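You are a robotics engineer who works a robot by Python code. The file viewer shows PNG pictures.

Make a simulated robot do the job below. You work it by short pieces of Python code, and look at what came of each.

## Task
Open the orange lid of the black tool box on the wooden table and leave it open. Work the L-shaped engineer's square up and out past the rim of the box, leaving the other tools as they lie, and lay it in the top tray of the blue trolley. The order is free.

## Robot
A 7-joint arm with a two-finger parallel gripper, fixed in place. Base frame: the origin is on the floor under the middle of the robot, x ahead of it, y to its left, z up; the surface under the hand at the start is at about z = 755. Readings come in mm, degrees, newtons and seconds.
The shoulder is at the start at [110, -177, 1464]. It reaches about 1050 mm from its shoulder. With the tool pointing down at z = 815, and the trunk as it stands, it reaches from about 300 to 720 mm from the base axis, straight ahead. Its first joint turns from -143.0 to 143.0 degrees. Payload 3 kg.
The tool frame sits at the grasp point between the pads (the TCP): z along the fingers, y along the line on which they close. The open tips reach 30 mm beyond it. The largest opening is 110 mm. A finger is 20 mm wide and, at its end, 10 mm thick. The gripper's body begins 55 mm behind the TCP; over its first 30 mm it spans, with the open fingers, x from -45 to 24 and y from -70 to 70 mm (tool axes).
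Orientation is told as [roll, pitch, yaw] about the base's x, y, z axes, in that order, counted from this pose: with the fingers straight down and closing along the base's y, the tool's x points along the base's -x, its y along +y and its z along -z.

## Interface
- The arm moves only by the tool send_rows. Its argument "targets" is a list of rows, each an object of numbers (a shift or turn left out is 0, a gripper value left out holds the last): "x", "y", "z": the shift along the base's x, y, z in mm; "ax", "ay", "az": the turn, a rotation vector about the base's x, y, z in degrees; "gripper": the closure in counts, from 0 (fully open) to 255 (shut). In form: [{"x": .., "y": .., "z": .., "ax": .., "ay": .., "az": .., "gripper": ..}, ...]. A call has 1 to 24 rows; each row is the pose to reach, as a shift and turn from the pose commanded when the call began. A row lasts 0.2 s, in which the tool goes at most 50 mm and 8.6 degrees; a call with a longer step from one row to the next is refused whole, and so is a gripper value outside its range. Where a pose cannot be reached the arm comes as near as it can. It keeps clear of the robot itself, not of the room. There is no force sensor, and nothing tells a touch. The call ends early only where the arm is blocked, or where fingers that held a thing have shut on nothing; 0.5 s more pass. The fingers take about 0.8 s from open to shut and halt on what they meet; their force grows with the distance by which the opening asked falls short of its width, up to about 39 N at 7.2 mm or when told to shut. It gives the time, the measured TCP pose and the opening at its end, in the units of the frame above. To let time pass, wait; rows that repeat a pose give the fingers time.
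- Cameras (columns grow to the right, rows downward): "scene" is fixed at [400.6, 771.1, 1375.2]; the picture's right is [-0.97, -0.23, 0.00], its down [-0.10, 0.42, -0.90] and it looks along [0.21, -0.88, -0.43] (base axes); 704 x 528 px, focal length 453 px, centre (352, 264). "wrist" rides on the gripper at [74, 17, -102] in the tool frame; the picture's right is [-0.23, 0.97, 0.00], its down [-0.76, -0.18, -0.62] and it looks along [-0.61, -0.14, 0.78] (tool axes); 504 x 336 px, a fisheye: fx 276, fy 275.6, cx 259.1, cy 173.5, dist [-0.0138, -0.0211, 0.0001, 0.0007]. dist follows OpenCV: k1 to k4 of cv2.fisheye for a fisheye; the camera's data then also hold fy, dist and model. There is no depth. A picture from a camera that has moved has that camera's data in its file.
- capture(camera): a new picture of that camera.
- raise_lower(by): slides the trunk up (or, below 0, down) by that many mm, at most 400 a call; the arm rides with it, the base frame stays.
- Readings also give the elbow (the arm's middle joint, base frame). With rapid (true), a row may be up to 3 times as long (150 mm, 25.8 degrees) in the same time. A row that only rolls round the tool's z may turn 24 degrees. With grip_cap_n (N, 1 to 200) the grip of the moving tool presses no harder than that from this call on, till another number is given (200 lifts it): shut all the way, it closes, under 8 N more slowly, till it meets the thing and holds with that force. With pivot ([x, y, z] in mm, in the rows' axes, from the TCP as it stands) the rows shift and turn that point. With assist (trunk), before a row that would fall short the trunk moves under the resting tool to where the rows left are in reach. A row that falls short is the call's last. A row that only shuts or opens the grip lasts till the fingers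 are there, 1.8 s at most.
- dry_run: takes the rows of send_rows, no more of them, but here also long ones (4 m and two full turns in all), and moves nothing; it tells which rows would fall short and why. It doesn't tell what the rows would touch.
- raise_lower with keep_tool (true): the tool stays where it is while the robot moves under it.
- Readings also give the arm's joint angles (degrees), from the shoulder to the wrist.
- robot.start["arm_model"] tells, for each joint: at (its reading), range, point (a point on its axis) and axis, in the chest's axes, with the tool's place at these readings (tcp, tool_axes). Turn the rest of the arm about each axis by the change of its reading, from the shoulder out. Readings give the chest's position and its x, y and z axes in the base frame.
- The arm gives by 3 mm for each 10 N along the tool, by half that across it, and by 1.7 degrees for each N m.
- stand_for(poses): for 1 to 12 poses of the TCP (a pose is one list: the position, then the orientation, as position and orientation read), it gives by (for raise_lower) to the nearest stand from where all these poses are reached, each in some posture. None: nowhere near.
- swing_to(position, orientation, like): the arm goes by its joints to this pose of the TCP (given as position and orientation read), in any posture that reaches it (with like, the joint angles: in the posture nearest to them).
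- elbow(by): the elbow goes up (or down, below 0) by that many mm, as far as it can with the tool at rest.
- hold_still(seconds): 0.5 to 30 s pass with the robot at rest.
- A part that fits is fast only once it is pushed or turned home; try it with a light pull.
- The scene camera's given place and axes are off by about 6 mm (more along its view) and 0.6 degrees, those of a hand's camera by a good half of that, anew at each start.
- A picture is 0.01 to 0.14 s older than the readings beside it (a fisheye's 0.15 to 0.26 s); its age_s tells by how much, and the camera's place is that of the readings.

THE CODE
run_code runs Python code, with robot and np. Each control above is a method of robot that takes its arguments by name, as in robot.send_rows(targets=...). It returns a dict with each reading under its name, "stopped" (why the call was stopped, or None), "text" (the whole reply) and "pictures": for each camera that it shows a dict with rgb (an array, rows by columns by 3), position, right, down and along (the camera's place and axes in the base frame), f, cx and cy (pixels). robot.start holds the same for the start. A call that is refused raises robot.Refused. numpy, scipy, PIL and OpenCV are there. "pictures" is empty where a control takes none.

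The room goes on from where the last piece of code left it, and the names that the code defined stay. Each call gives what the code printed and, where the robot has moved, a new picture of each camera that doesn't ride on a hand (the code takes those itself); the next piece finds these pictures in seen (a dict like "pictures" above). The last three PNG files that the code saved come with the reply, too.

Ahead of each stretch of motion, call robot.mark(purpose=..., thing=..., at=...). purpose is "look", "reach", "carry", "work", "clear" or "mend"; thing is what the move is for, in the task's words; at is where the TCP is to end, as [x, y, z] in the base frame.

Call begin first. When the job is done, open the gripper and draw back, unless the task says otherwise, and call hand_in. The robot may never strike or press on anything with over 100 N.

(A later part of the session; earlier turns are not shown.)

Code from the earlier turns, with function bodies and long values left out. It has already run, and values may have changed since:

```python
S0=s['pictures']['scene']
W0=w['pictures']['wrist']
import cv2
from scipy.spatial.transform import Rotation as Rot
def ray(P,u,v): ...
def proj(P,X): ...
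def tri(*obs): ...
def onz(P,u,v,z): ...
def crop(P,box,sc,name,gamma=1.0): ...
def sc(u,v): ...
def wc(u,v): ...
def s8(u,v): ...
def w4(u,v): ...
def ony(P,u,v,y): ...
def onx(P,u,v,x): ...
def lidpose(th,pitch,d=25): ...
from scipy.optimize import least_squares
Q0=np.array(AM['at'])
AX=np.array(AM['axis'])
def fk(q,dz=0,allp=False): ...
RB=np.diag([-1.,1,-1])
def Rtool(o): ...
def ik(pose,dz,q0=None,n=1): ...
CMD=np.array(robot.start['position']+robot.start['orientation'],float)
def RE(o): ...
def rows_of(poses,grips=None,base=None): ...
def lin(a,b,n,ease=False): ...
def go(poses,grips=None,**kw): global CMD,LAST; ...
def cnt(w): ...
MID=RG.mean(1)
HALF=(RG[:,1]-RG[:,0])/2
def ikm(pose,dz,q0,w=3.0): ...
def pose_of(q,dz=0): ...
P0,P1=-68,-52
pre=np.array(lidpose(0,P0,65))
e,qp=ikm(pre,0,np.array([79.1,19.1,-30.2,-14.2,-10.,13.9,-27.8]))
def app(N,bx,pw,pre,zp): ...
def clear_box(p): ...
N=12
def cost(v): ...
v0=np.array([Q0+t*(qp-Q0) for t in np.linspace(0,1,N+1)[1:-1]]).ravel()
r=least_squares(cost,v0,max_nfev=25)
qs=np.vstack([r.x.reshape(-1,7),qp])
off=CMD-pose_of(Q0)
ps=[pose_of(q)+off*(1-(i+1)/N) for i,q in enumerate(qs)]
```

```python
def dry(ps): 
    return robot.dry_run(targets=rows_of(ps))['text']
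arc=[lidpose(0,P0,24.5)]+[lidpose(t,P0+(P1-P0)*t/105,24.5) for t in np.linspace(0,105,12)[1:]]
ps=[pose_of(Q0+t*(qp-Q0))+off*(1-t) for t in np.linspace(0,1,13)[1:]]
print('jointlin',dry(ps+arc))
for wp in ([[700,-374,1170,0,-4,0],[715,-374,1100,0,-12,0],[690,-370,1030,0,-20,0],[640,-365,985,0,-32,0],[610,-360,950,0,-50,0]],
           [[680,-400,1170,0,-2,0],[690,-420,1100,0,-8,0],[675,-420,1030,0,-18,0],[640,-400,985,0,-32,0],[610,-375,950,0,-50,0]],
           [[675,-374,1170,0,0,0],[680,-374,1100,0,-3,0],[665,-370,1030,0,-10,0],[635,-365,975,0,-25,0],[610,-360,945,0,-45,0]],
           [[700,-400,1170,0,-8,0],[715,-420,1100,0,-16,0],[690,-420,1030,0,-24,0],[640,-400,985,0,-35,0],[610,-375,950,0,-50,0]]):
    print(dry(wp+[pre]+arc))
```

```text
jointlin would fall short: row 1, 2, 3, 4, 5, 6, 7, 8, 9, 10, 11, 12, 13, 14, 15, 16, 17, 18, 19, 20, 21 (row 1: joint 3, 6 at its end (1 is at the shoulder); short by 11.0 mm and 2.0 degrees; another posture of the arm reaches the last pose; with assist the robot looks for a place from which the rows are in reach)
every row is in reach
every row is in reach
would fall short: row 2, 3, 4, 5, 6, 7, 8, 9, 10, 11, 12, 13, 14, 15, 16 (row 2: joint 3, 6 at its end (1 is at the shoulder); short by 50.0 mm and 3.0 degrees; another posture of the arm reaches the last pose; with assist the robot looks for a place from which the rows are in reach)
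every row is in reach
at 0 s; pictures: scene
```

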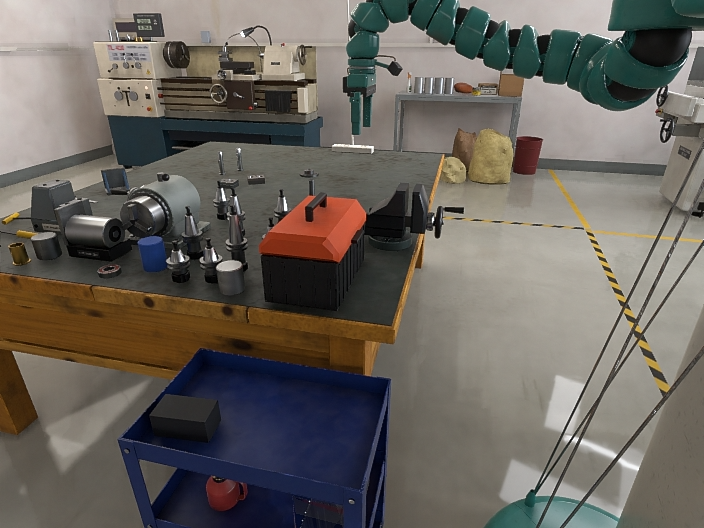

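```python
from scipy.interpolate import PchipInterpolator
def spline(wps,step=40,ang=7,start=None):
    W=np.array([CMD if start is None else start]+[list(w) for w in wps],float)
    seg=[max(np.linalg.norm(b[:3]-a[:3])/step,np.degrees((RE(b[3:])*RE(a[3:]).inv()).magnitude())/ang) for a,b in zip(W[:-1],W[1:])]
    s=np.r_[0,np.cumsum(seg)]; n=int(np.ceil(s[-1]))
    return list(PchipInterpolator(s,W)(np.linspace(0,s[-1],n+1)[1:]))
ps=spline([[700,-374,1170,0,-4,0],[715,-374,1100,0,-12,0],[690,-370,1033,0,-20,0],[640,-365,987,0,-32,0],[610,-360,952,0,-50,0],pre],step=36,ang=7)
t=dry(ps+arc[::2]+[arc[-1]]);print(len(ps),t,[round(clear_box(p[:3]+30*Rtool(p[3:])[:,2])) for p in ps])
def wrist(name='w.png',g=0.8):
    P=robot.capture(camera='wrist')['pictures']['wrist']; crop(P,(0,0,504,336),2.5,name,g); return P
if t.startswith('every'):
    robot.mark(purpose='reach',thing='orange lid of the tool box',at=[float(v) for v in lidpose(0,P0,24.5)[:3]])
    go(ps)
    W1=wrist()
```

```text
13 every row is in reach [168, 137, 100, 69, 54, 36, 29, 33, 33, 33, 35, 35, 36]
time_s: 4.0
position: [593.8, -354.8, 929.2]
orientation: [0.0, -68.0, 0.2]
gripper_width: 110.2
joint angles: [51.4, -4.1, -28.1, 30.5, 11.8, -27.0, -79.8]
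elbow: [291.0, -152.0, 1014.5]
joints allow a turn about the tool's z of: [260.0, -200.0]
trunk travel left (down, up): [-770.0, 120.0]
chest position: [2.7, -1.7, 1378.8]
chest axes: [[1.0, 0.0002, -0.001], [-0.0002, 1.0, 0.0014], [0.001, -0.0014, 1.0]]
stopped None | cmd [ 594.2 -356.   930.3    0.   -68.     0. ]
at 4 s; pictures: scene, w.png
```

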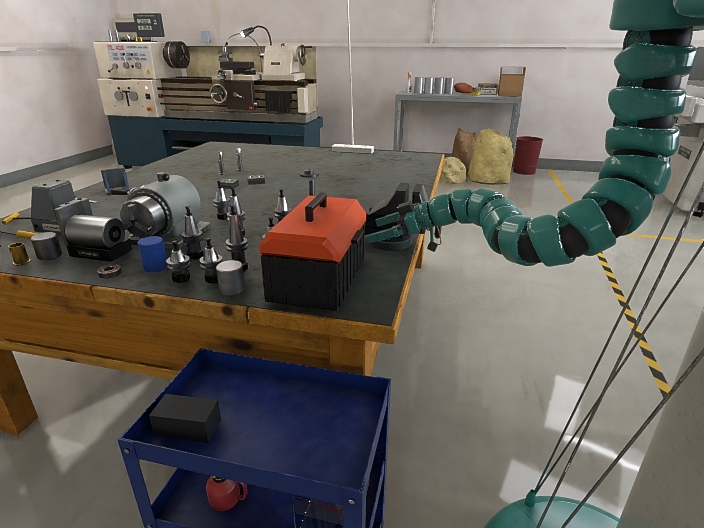

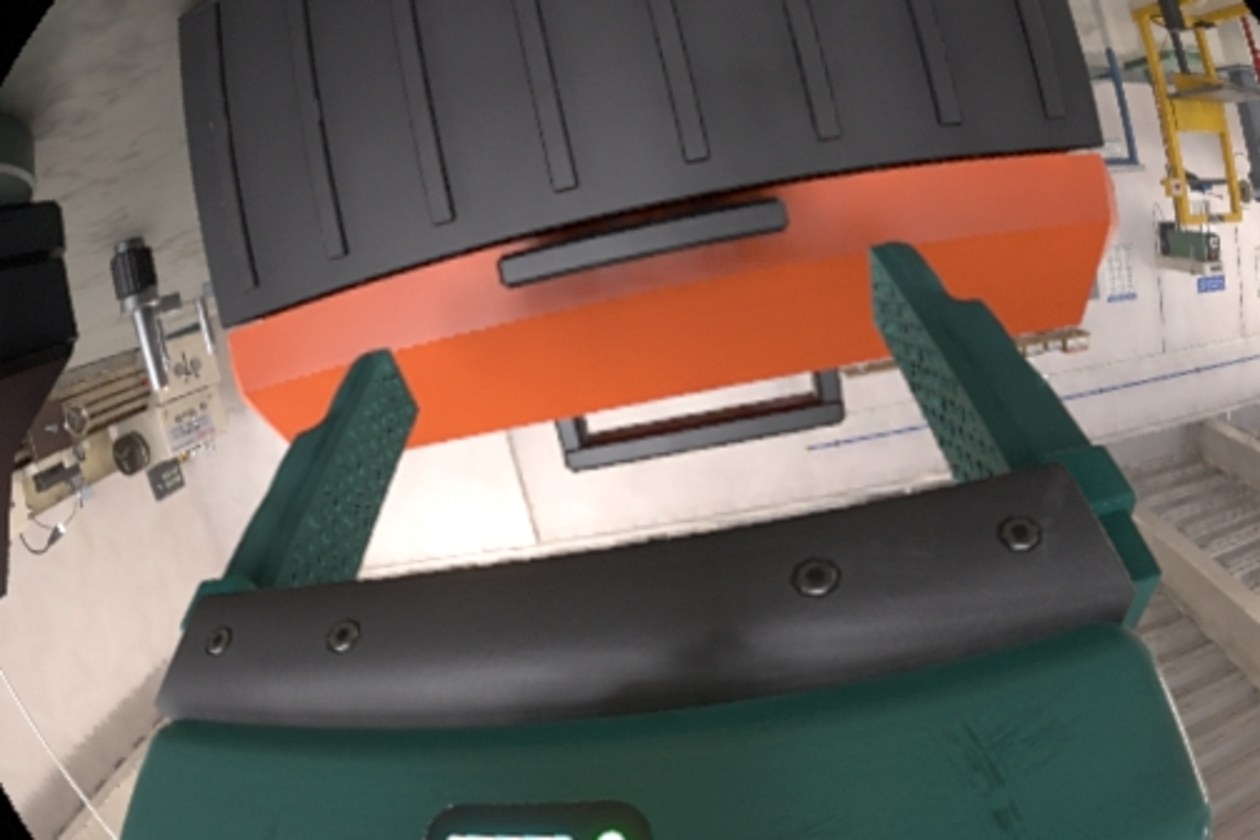

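```python
def w25(P,u,v): return (P,u/2.5-.5,v/2.5-.5)
print('tab +y top',*tri(s8(853,443),w4(579,117),w25(W1,786,231)))
print('tab -y top',*tri(s8(912,360),w4(368,160),w25(W1,503,288)))
print('tab +y top',*tri(w4(579,117),w25(W1,786,231)))
print('tab -y top',*tri(w4(368,160),w25(W1,503,288)))
print('tab bot',onx(*w25(W1,783,201),649),onx(*w25(W1,498,262),649))
print('handle',*tri(sc(412,238),wc(675,240),w25(W1,843,421)),*tri(sc(486,168),wc(486,275),w25(W1,568,472)))
print('lid bot',*tri(s8(712,622),w25(W1,1100,153)),*tri(s8(928,290),w25(W1,228,332)))
print('shoulder',*tri(s8(710,545),w4(880,128),w25(W1,1108,222)),*tri(s8(930,228),w4(106,279),w25(W1,243,398)))
print('box top',onx(*w25(W1,1104,146),668),onx(*w25(W1,222,328),666))
def tool2base(r,x): return np.array(r['position'])+Rtool(r['orientation'])@np.array(x,float)
for x in ([10,55,30],[-10,55,30],[10,-55,30],[-10,-55,30]): print(x,(proj(W1,tool2base(LAST,x))+.5)*2.5, (proj(seen['scene'],tool2base(LAST,x))+.5-[340,195])*10)
crop(W1,(130,60,390,190),5,'w1c.png',0.7)
crop(seen['scene'],(340,195,450,265),10,'s1c.png',0.6)
```

```text
tab +y top [ 650.5 -318.   906.9] [2.6, 0.9, 2.2]
tab -y top [ 648.9 -394.9  906.9] [3.3, 0.4, 3.3]
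tab +y top [ 650.  -317.6  904.7] [0.0, 0.0]
tab -y top [ 650.  -394.5  904.1] [0.8, 0.8]
tab bot [ 649.  -316.9  896.9] [ 649.  -393.1  896.8]
handle [ 762.9 -292.9  996.8] [3.6, 2.5, 3.0] [ 761.1 -419.6  996.9] [3.8, 2.0, 3.0]
lid bot [ 669.9 -205.8  892.9] [0.3, 0.3] [ 665.9 -504.5  893.6] [2.1, 2.1]
shoulder [ 668.8 -207.9  916.5] [2.7, 2.1, 1.4] [ 663.9 -501.8  918.2] [3.2, 2.0, 2.6]
box top [ 668.  -204.7  890.4] [ 666.  -505.7  889.7]
[10, 55, 30] [886.4 236.9] [275.  494.4]
[-10, 55, 30] [891.  316.1] [247.8 426.3]
[10, -55, 30] [406.7 336.7] [353.2 345.8]
[-10, -55, 30] [438.8 403.9] [328.5 282.1]
at 4 s; pictures: w1c.png, s1c.png
```

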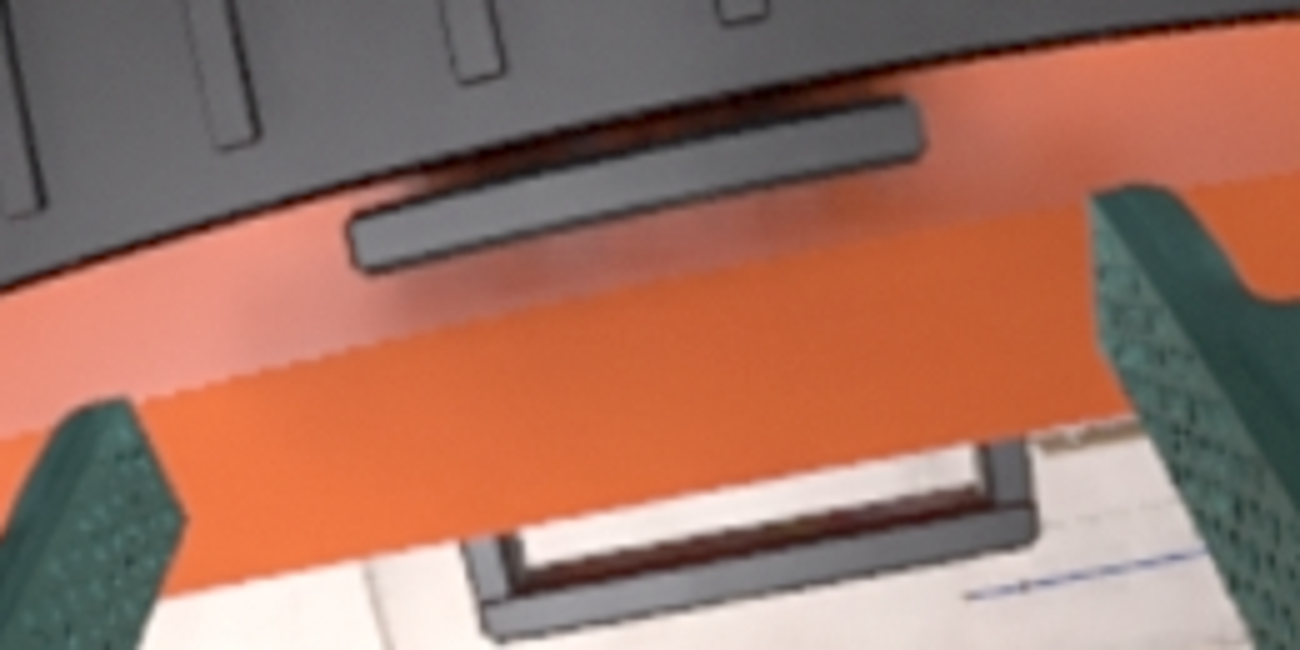

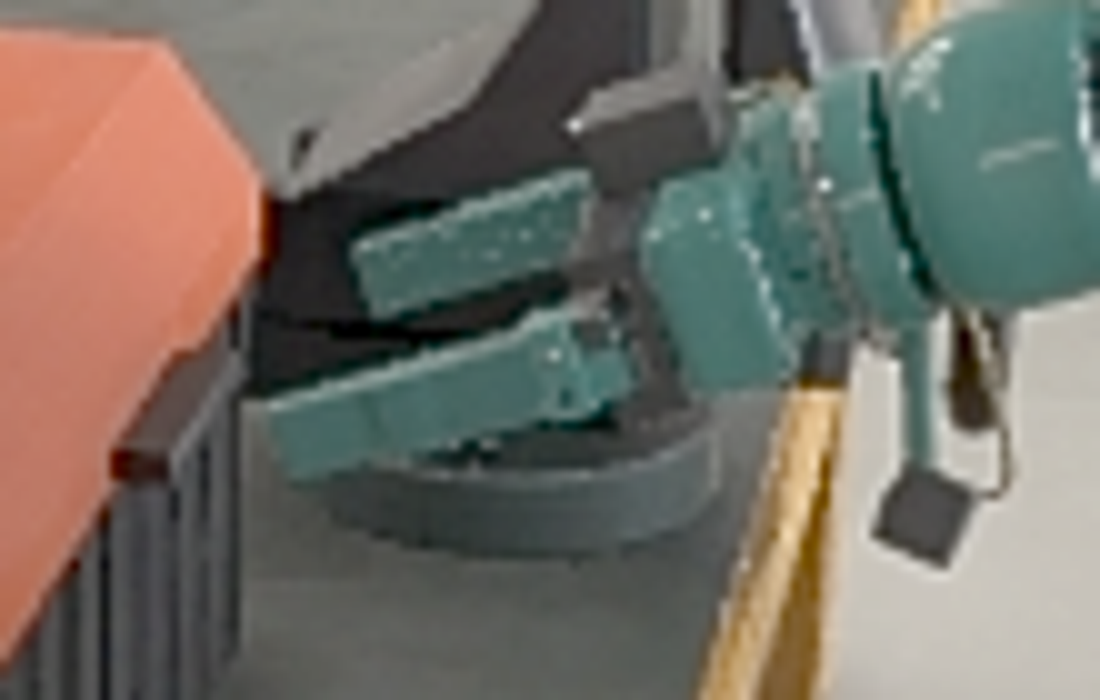

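```python
S1=seen['scene']; R1=LAST
def corr(P,c):
    Q=dict(P); A=np.array([P['right'],P['down'],P['along']]).T
    Q['position']=np.array(P['position'])+A@c[:3]; A2=A@Rot.from_rotvec(c[3:],degrees=True).as_matrix()
    Q['right'],Q['down'],Q['along']=A2.T; return Q
def w5(u,v): return (W1,130+u/5-.5,60+v/5-.5)
def s10(u,v): return (S1,340+u/10-.5,195+v/10-.5)
known=[(tool2base(R1,[10,55,30]),w5(1088,192)),(tool2base(R1,[-10,55,30]),w5(1098,350)),(tool2base(R1,[10,-55,30]),w5(128,397)),(tool2base(R1,[-10,-55,30]),w5(188,521)),
 (tool2base(R1,[10,-55,30]),s10(377,320)),(tool2base(R1,[-10,-55,30]),s10(352,250)),(tool2base(R1,[-10,55,30]),s10(268,398)),(tool2base(R1,[10,65,30]),s10(290,481))]
free={'tab+':[s8(853,443),w4(579,117),w5(925,158)],'tab-':[s8(912,360),w4(368,160),w5(360,277)],
'tab+b':[s8(812,440),w4(586,157)],'tab-b':[s8(868,359),w4(378,199)],'tab+bot':[s8(853,466),w5(914,97)],
'h+':[sc(412,238),wc(675,240),w25(W1,843,421)],'h-':[sc(486,168),wc(486,275),w25(W1,568,472)],
'lb+':[s8(712,622),w25(W1,1100,153)],'lb-':[s8(928,290),w25(W1,228,332)],
'sh+':[s8(710,545),w4(880,128),w25(W1,1108,222)],'sh-':[s8(930,228),w4(106,279),w25(W1,243,398)],
't+':[s8(612,417),w4(937,235),w25(W1,1078,326)],'t-':[s8(845,110),w4(89,399)],'tb-':[s8(462,86),w4(222,716)]}
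def bundle():
    keys=list(free); X0=np.array([tri(*free[k])[0] for k in keys])
    def f(v):
        cw,cs=v[:6],v[6:12]; X=v[12:].reshape(-1,3); r=[cw/np.r_[3,3,3,.35,.35,.35],cs/np.r_[5,5,8,.5,.5,.5]]
        def res(x,o): return (proj(corr(o[0],cw if o[0].get('model') else cs),x)-o[1:])/0.7
        for x,o in known: r.append(res(x,o))
        for x,k in zip(X,keys):
            for o in free[k]: r.append(res(x,o))
        return np.concatenate(r)
    r=least_squares(f,np.r_[np.zeros(12),X0.ravel()],loss='soft_l1')
    print('rms',np.sqrt(np.mean(r.fun**2)),r.x[:12].round(2).tolist())
    for k,x in zip(keys,r.x[12:].reshape(-1,3)): print(k,x)
    return r.x[:6],r.x[6:12]
CW,CS=bundle()
SC=corr(S0,CS)
for k,a in {'lid back bottom':(74,545),'lid back shoulder':(70,483),'lid back top':(150,376),'lid front bot':(712,622),'box back top':(88,563),'box front top':(700,630),'box back bot':(122,930),'box front bot':(700,1005)}.items(): print(k,ony(SC,*s8(*a)[1:],-202))
```

```text
rms 0.7194139334008126 [3.82, -4.23, 0.36, -0.72, 0.23, 0.12, -1.21, 0.81, 13.53, -0.24, -0.16, 0.3]
tab+ [ 653.2 -312.2  903.7]
tab- [ 652.7 -388.9  903.7]
tab+b [ 668.5 -313.   903.9]
tab-b [ 668.2 -390.4  903. ]
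tab+bot [ 654.2 -311.9  895.5]
h+ [ 763.8 -287.7  994.7]
h- [ 762.4 -414.3  994.6]
lb+ [ 672.7 -200.1  891.9]
lb- [ 667.8 -498.1  891.3]
sh+ [ 670.5 -202.7  914.6]
sh- [ 666.1 -497.7  915.2]
t+ [ 701.9 -200.6  954.7]
t- [ 699.3 -502.   955.8]
tb- [ 850.9 -504.8  953.8]
lid back bottom [ 882.7 -202.   893.4]
lid back shoulder [ 881.8 -202.   915. ]
lid back top [ 851.2 -202.   953.9]
lid front bot [ 673.1 -202.   888.7]
box back top [ 878.5 -202.   887.6]
box front top [ 676.9 -202.   885.6]
box back bot [ 880.  -202.   752.3]
box front bot [ 679.8 -202.   750.8]
at 4 s; pictures: none, as the robot has not moved
```

```python
YAW=-0.55
H=np.array([879.5,-353.4,890.]); GR=np.array([658.-879.5,0,900.3-890])
def lidpose(th,pitch=None,d=24.5,dr=0):
    if pitch is None: pitch=P0+(P1-P0)*min(th,105)/105
    Rz=Rot.from_euler('z',YAW,degrees=True)
    g=H+Rz.apply(Rot.from_euler('y',th,degrees=True).apply(GR+[-dr,0,0]))
    return np.r_[g-d*Rtool([0,pitch,YAW])[:,2],0,pitch,YAW]
g=lidpose(0);print(g)
print(dry([g]+[lidpose(t) for t in range(5,111,5)]))
go(lin(CMD,g,3,True)+[g],[10,20,25,255],grip_cap_n=18)
W2=wrist(); crop(robot.capture(camera='scene')['pictures']['scene'],(330,195,440,265),10,'s1c.png',0.6)
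```

```text
[ 635.3 -351.1  909.5    0.   -68.    -0.6]
every row is in reach
time_s: 6.5
position: [635.4, -350.1, 909.3]
orientation: [0.3, -67.9, -0.4]
gripper_width: 80.0
joint angles: [53.5, -2.8, -27.0, 27.1, 12.4, -23.5, -79.0]
elbow: [307.8, -158.6, 1006.3]
joints allow a turn about the tool's z of: [260.0, -220.0]
trunk travel left (down, up): [-770.0, 120.0]
chest position: [3.0, -1.8, 1378.8]
chest axes: [[1.0, 0.0, -0.0012], [0.0, 1.0, 0.0015], [0.0012, -0.0015, 1.0]]
stopped None | cmd [ 635.3 -351.1  909.5    0.   -68.    -0.6]
at 6 s; pictures: scene, w.png, s1c.png
```

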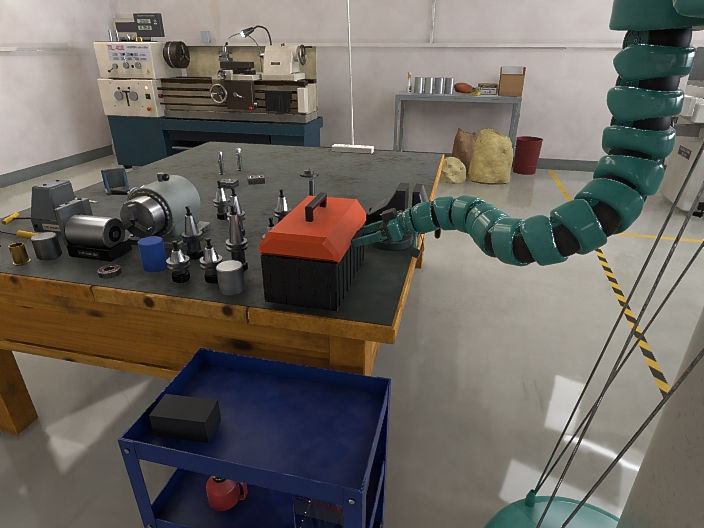

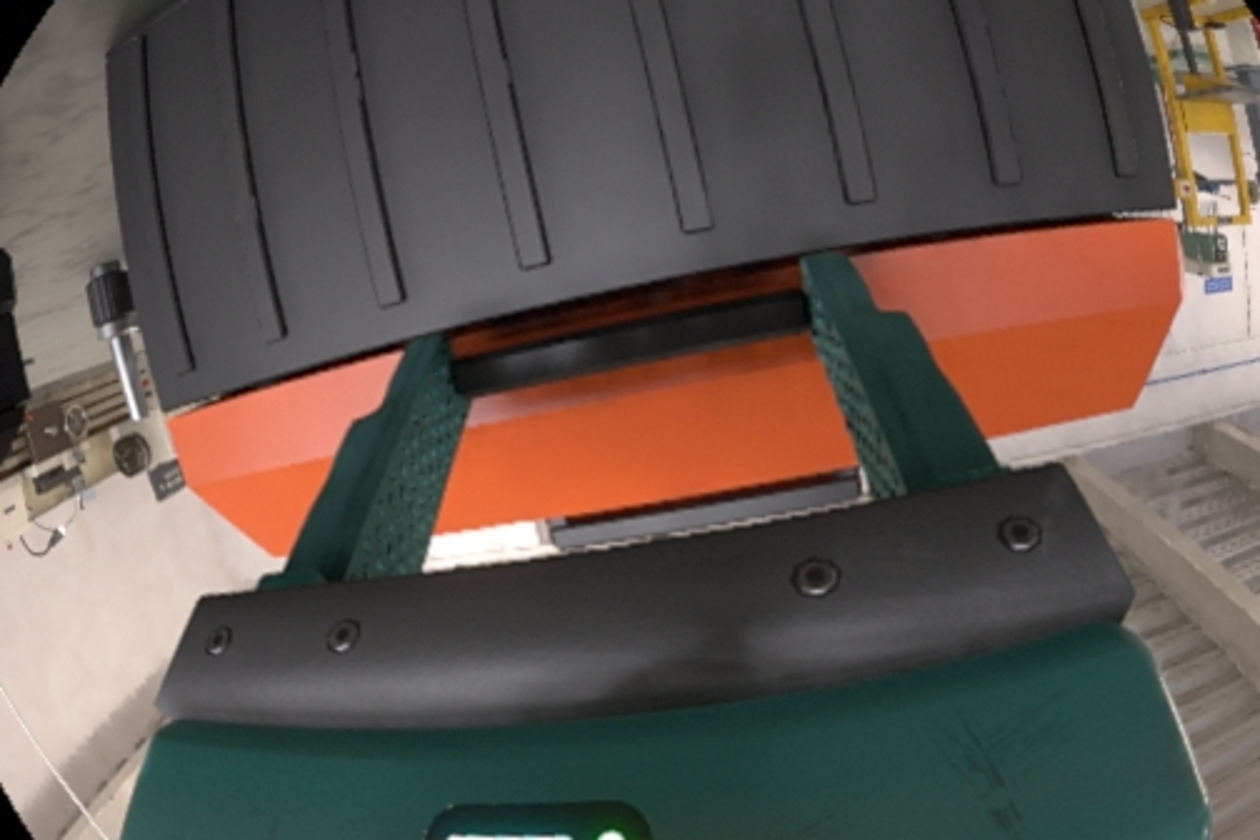

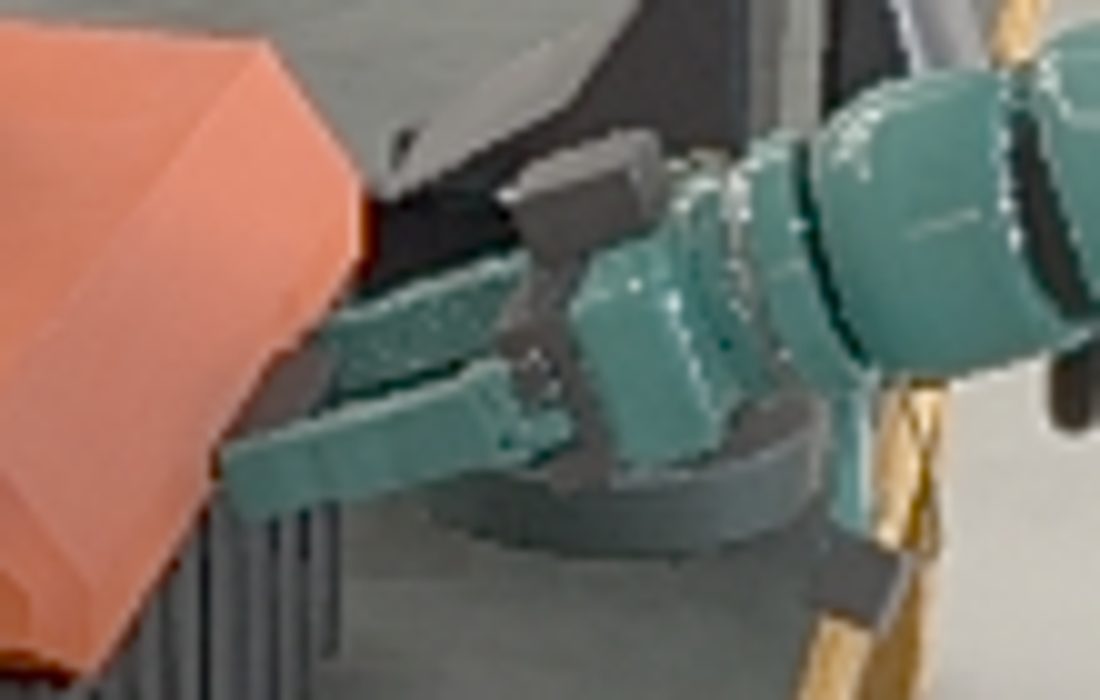

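```python
robot.mark(purpose='work',thing='orange lid of the tool box',at=[float(v) for v in lidpose(100)[:3]])
go([lidpose(t) for t in [1.5,4,8,12,17,22,27,32,37,42,46,50]])
W3=wrist(); S3=robot.capture(camera='scene')['pictures']['scene']; crop(S3,(230,130,420,320),6,'s1c.png',0.6)
```

```text
time_s: 9.3
position: [724.9, -350.4, 1077.0]
orientation: [0.0, -59.8, -0.6]
gripper_width: 80.0
joint angles: [36.9, 6.7, -28.5, 29.1, -18.4, -28.7, -48.8]
elbow: [401.8, -188.3, 1105.6]
joints allow a turn about the tool's z of: [230.0, -180.0]
trunk travel left (down, up): [-770.0, 120.0]
chest position: [2.4, -3.5, 1380.3]
chest axes: [[1.0, -0.0001, -0.0014], [0.0001, 1.0, 0.0019], [0.0014, -0.0019, 1.0]]
stopped None | cmd [ 723.7 -351.9 1078.4    0.   -60.4   -0.6]
at 9 s; pictures: scene, w.png, s1c.png
```

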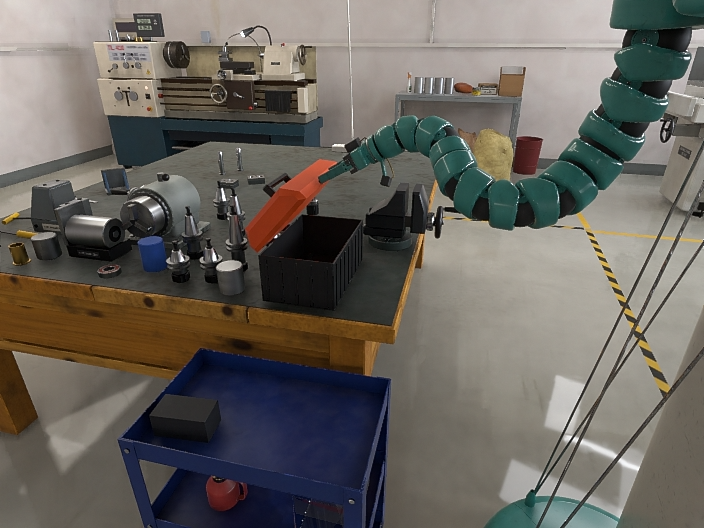

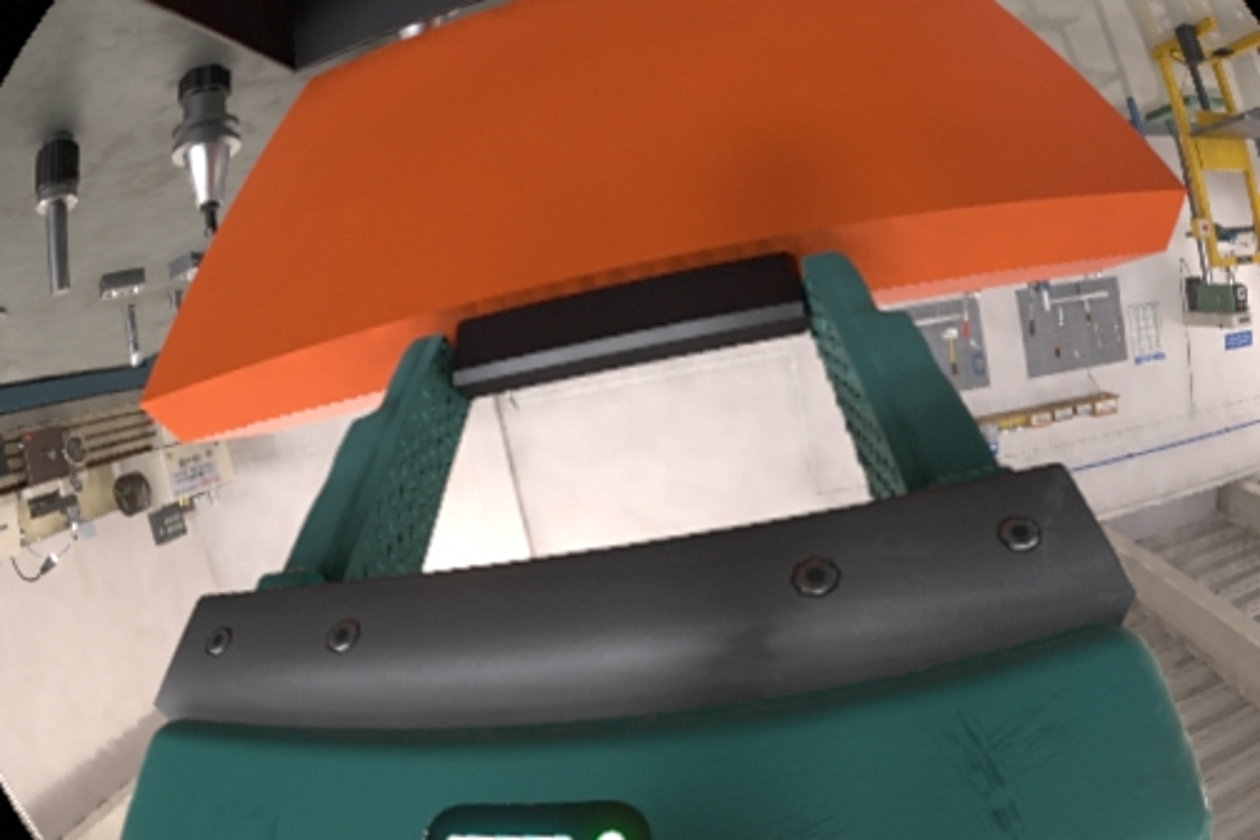

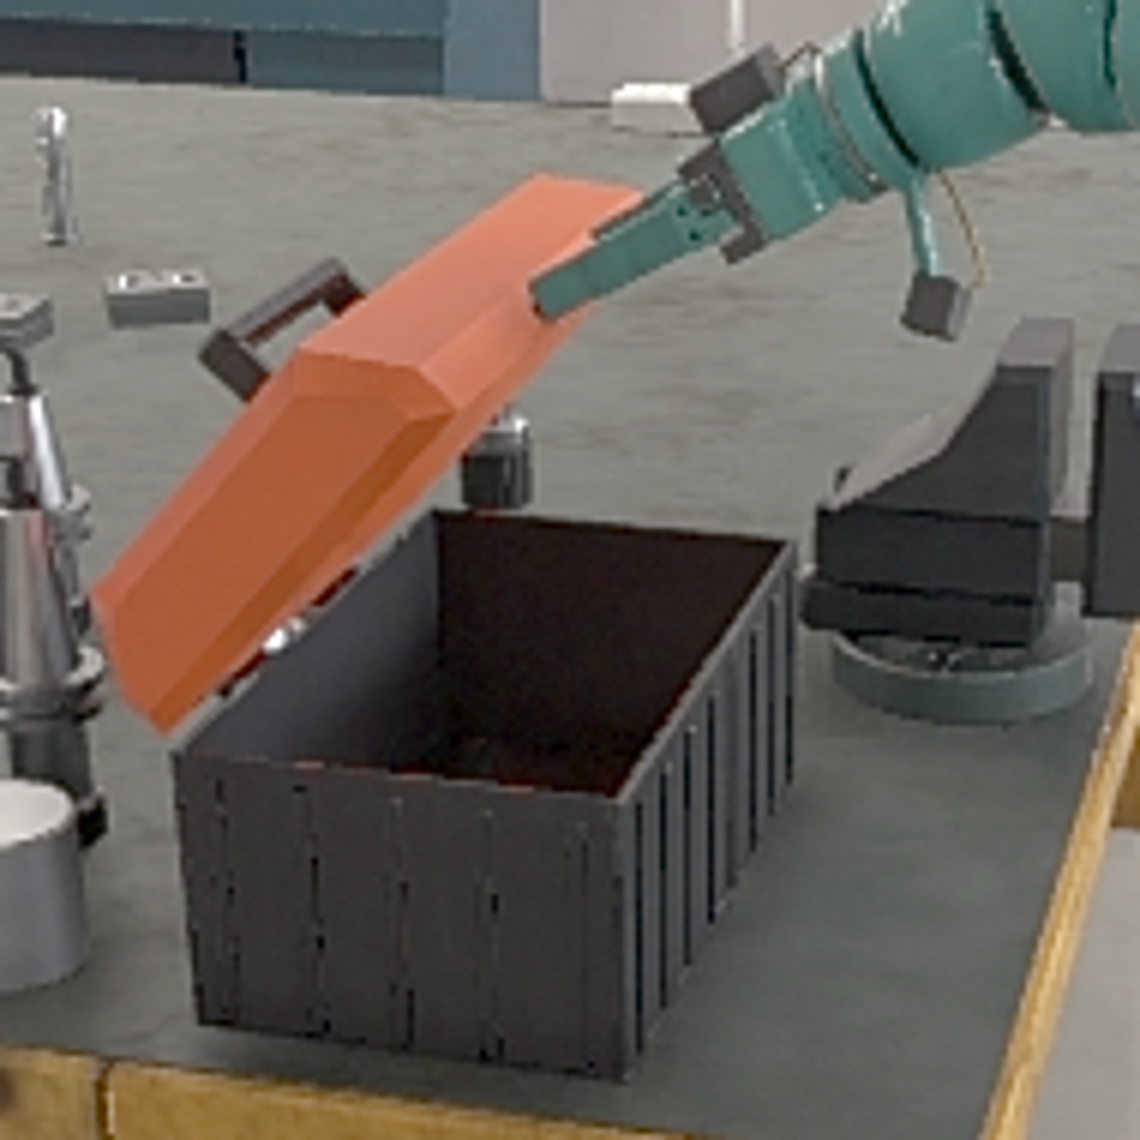

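```python
def s6(u,v): return (230+u/6-.5,130+v/6-.5)
A=np.array([ony(SC,*s8(*a)[1:],-202) for a in [(74,545),(150,376),(612,417),(712,622),(70,483)]])[:,[0,2]]
B=np.array([ony(SC,*s6(*a),-202) for a in [(165,735),(91,597),(298,352),(458,412),(120,690)]])[:,[0,2]]
bA=np.array([ony(SC,*s8(*a)[1:],-202) for a in [(122,930),(700,1005),(88,563)]]);bB=np.array([ony(SC,*s6(*a),-202) for a in [(198,1024),(625,1082),(174,755)]])
print(A,B,bB-bA)
def shift(Pa,Pb,box):
    a=cv2.cvtColor(Pa['rgb'],cv2.COLOR_RGB2GRAY).astype(np.float32)[box[1]:box[3],box[0]:box[2]];b=cv2.cvtColor(Pb['rgb'],cv2.COLOR_RGB2GRAY).astype(np.float32)[box[1]-8:box[3]+8,box[0]-8:box[2]+8]
    a=cv2.resize(a,None,fx=8,fy=8,interpolation=cv2.INTER_CUBIC);b=cv2.resize(b,None,fx=8,fy=8,interpolation=cv2.INTER_CUBIC)
    m=cv2.matchTemplate(b,a,cv2.TM_CCOEFF_NORMED);_,mx,_,l=cv2.minMaxLoc(m);return l[0]/8-8,l[1]/8-8,round(mx,2)
BX=[(259,280,275,305),(325,295,346,315),(355,250,372,270)]
for b in BX: print(shift(S0,S3,b),shift(S0,S1,b))
a=(A-A.mean(0))@[1,1j];b=(B-B.mean(0))@[1,1j];rot=np.sum(b*a.conj());rot/=abs(rot);print(np.degrees(np.angle(rot)))
for sl in (4,5,6,7):
    h=((B.mean(0)@[1,1j]-sl)-rot*(A.mean(0)@[1,1j]))/(1-rot);print(sl,h,h+sl)
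```

```text
[[882.7 893.4]
 [851.2 953.9]
 [702.8 953.7]
 [673.1 888.7]
 [881.8 915. ]] [[ 887.3  894.7]
 [ 914.2  955. ]
 [ 813.4 1066.1]
 [ 748.8 1046.3]
 [ 905.8  913.7]] [[ 6.4  0.   1. ]
 [ 8.9  0.  -0.4]
 [ 5.7  0.  -1.9]]
(-2.25, -0.75, 0.98) (0.0, 0.0, 1.0)
(-2.75, -0.375, 0.93) (0.0, 0.0, 0.99)
(-1.75, -0.125, 0.91) (0.0, 0.0, 0.99)
-48.075340245917594
4 (884.9081355102461+890.2381012133173j) (888.9081355102461+890.2381012133173j)
5 (884.408135510246+891.3591354387434j) (889.408135510246+891.3591354387434j)
6 (883.908135510246+892.4801696641694j) (889.908135510246+892.4801696641694j)
7 (883.408135510246+893.6012038895954j) (890.408135510246+893.6012038895954j)
at 9 s; pictures: none, as the robot has not moved
```

```python
gp=CMD[:3]+24.5*Rtool(CMD[3:])[:,2]
H=np.array([889.5,-353.4,893.]); GR=Rot.from_euler('y',-48.5,degrees=True).apply((gp-H)*[1,0,1]); print(GR,lidpose(48.5),CMD)
ps=[lidpose(t,dr=1.0*(t-48.5)/48) for t in [51,55,60,65,70,75,80,85,89,92,94.5,96]]
t=dry(ps+[lidpose(t) for t in (100,105,110)]);print(t)
go(ps)
W4=wrist(); S4=robot.capture(camera='scene')['pictures']['scene']; crop(S4,(190,130,380,320),6,'s1c.png',0.6)
for b in BX: print(shift(S0,S4,b))
```

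```text
[-225.5    0.     6.6] [ 723.7 -351.8 1078.3    0.   -60.6   -0.6] [ 723.7 -351.9 1078.4    0.   -60.4   -0.6]
every row is in reach
time_s: 12.1
position: [900.8, -351.7, 1131.8]
orientation: [0.0, -53.3, -0.6]
gripper_width: 80.0
joint angles: [50.7, 21.9, -25.3, 10.1, -10.8, -20.2, -10.9]
elbow: [501.3, -316.5, 1216.0]
joints allow a turn about the tool's z of: [180.0, -170.0]
trunk travel left (down, up): [-770.0, 120.0]
chest position: [4.1, -2.5, 1378.4]
chest axes: [[1.0, -0.0001, -0.003], [0.0001, 1.0, 0.0025], [0.003, -0.0025, 1.0]]
stopped None | cmd [ 900.1 -353.5 1132.2    0.   -53.4   -0.6]
(-6.0, -1.0, 0.97)
(-6.875, -0.75, 0.94)
(-4.75, -0.5, 0.89)
at 12 s; pictures: scene, w.png, s1c.png
```

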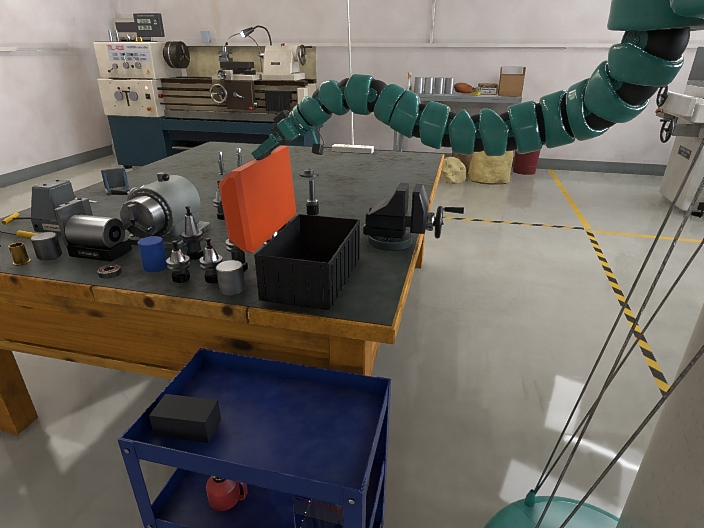

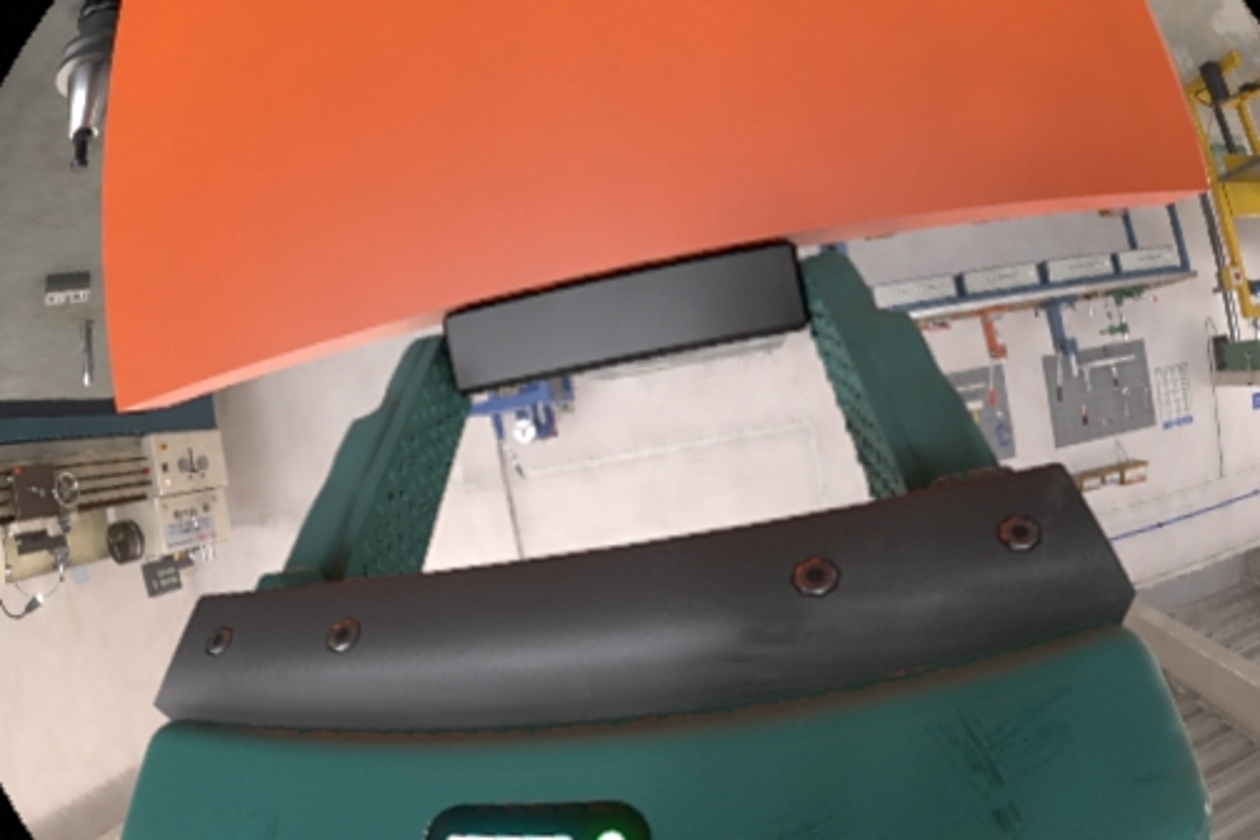

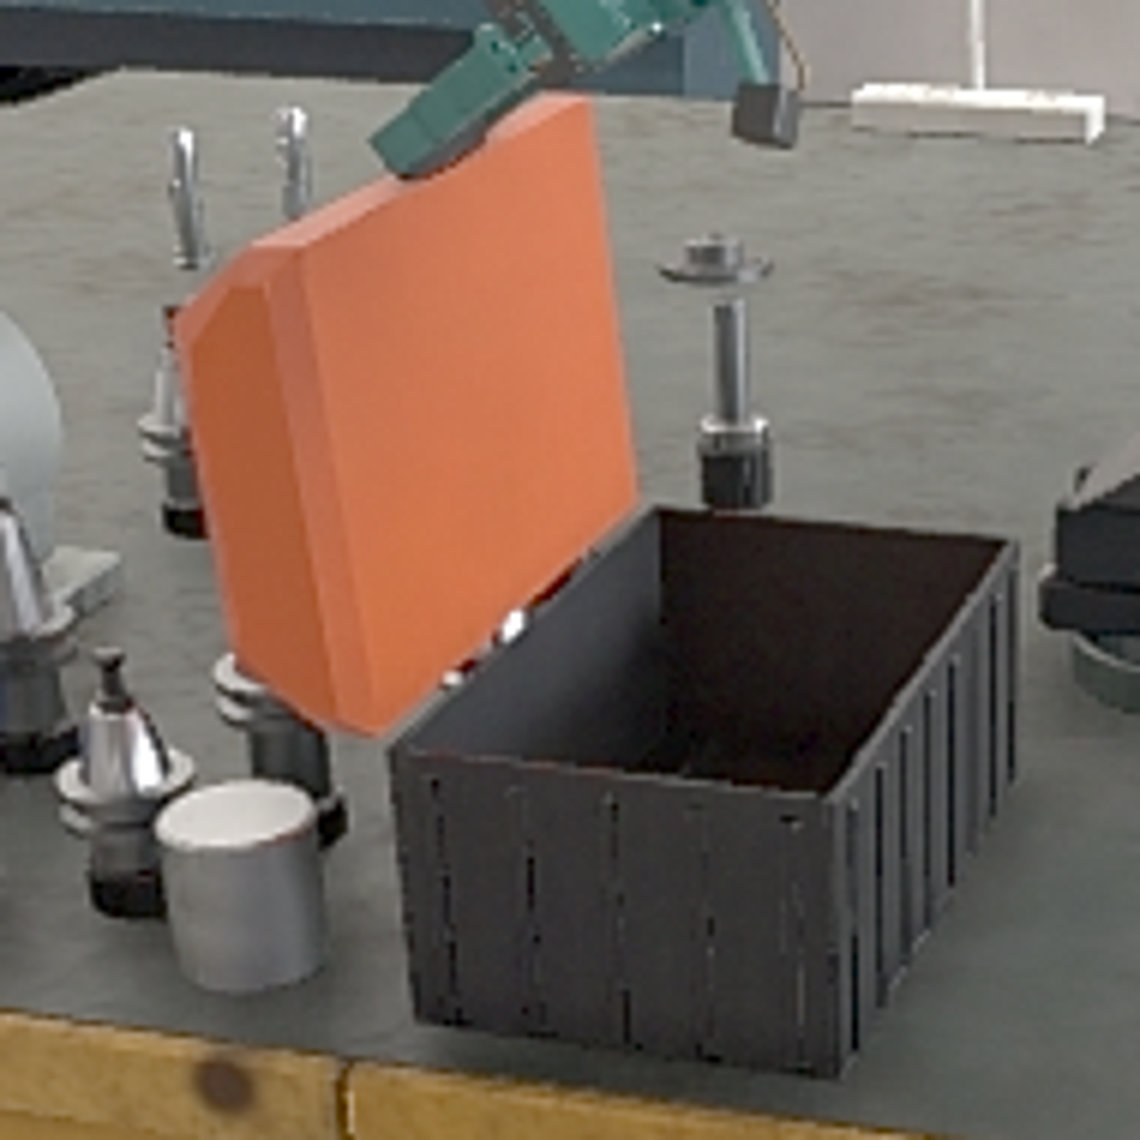

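```python
def s6(u,v): return (190+u/6-.5,130+v/6-.5)
C=np.array([ony(SC,*s6(*a),-202) for a in [(380,738),(240,678),(174,324),(298,249),(333,733)]])[:,[0,2]];print(C)
b=(C-C.mean(0))@[1,1j];rot=np.sum(b*a.conj());print(np.degrees(np.angle(rot)))
print([ony(SC,*s6(*p),-202) for p in [(415,1022),(840,1078),(390,752),(835,800)]])
W0c=corr(W0,CW)
print('tall holder flange',*tri((SC,236,243.5),(W0c,299.8,191.5)))
print('holder top',ony(SC,233,206,-345),ony(SC,233,206,-365))
print('low holder top',*tri((SC,250+166/8-.5,185+266/8-.5),(W0c,150+373/4-.5,778/4-.5)))
for bx in [(226,250,248,270),(195,238,222,282),(216,260,244,295)]: print(shift(S0,S4,bx))
crop(S0,(190,130,380,320),6,'s0c.png',0.6)
```

```text
[[ 899.1  892.1]
 [ 961.1  914. ]
 [ 969.3 1067.9]
 [ 910.8 1101.5]
 [ 920.7  892.3]]
-94.20287915380514
[array([ 897.5, -202. ,  752.9]), array([ 699.9, -202. ,  750.9]), array([ 895.1, -202. ,  886. ]), array([ 698.2, -202. ,  884.4])]
tall holder flange [1027.2 -353.5  840.5] [1.1, 1.1]
holder top [1017.6 -345.   960.5] [1028.7 -365.   953.1]
low holder top [ 964.7 -472.   883.6] [1.1, 1.1]
(0.0, 0.0, 0.99)
(0.0, 0.0, 0.99)
(0.0, 0.0, 1.0)
at 12 s; pictures: s0c.png
```

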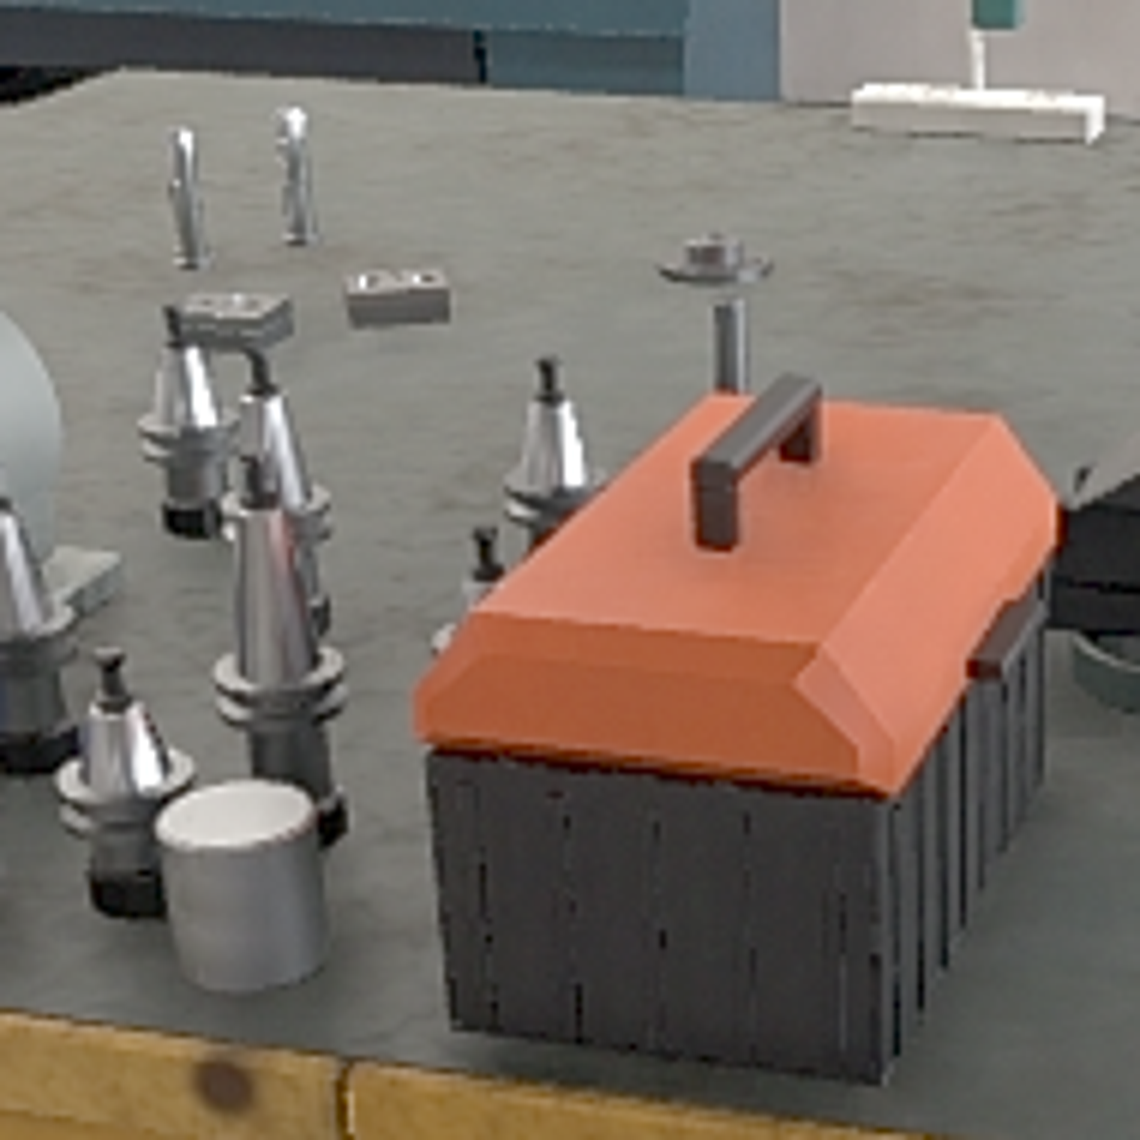

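```python
gp=CMD[:3]+24.5*Rtool(CMD[3:])[:,2]
H=np.array([899.,-353.5,892.5]); GR=Rot.from_euler('y',-94,degrees=True).apply((gp-H)*[1,0,1]); print(GR)
ps=[lidpose(t,-53.4) for t in [94.5,96,97.5,99,100]]
print(dry(ps))
go(ps,grip_cap_n=5)
W5=wrist(); S5=robot.capture(camera='scene')['pictures']['scene']; crop(S5,(190,130,380,320),6,'s1c.png',0.6)
BX2=[(254,280,270,305),(319,295,340,315),(350,250,367,270),(345,212,364,228)]
for b in BX2: print(shift(S4,S5,b))
```

```text
[-226.    0.    5.]
every row is in reach
time_s: 13.4
position: [923.8, -353.6, 1127.8]
orientation: [0.2, -53.3, -0.9]
gripper_width: 79.9
joint angles: [47.9, 25.0, -22.4, 6.5, -4.7, -17.3, -7.5]
elbow: [519.4, -325.7, 1242.5]
joints allow a turn about the tool's z of: [180.0, -170.0]
trunk travel left (down, up): [-770.0, 120.0]
chest position: [3.9, -2.1, 1378.5]
chest axes: [[1.0, 0.0, -0.0029], [0.0, 1.0, 0.0022], [0.0029, -0.0022, 1.0]]
stopped None | cmd [ 923.5 -353.7 1128.8    0.   -53.4   -0.6]
(-0.5, -0.125, 0.97)
(-0.75, -0.125, 0.91)
(-0.375, -0.375, 0.9)
(-0.25, 0.0, 0.99)
at 13 s; pictures: scene, w.png, s1c.png
```

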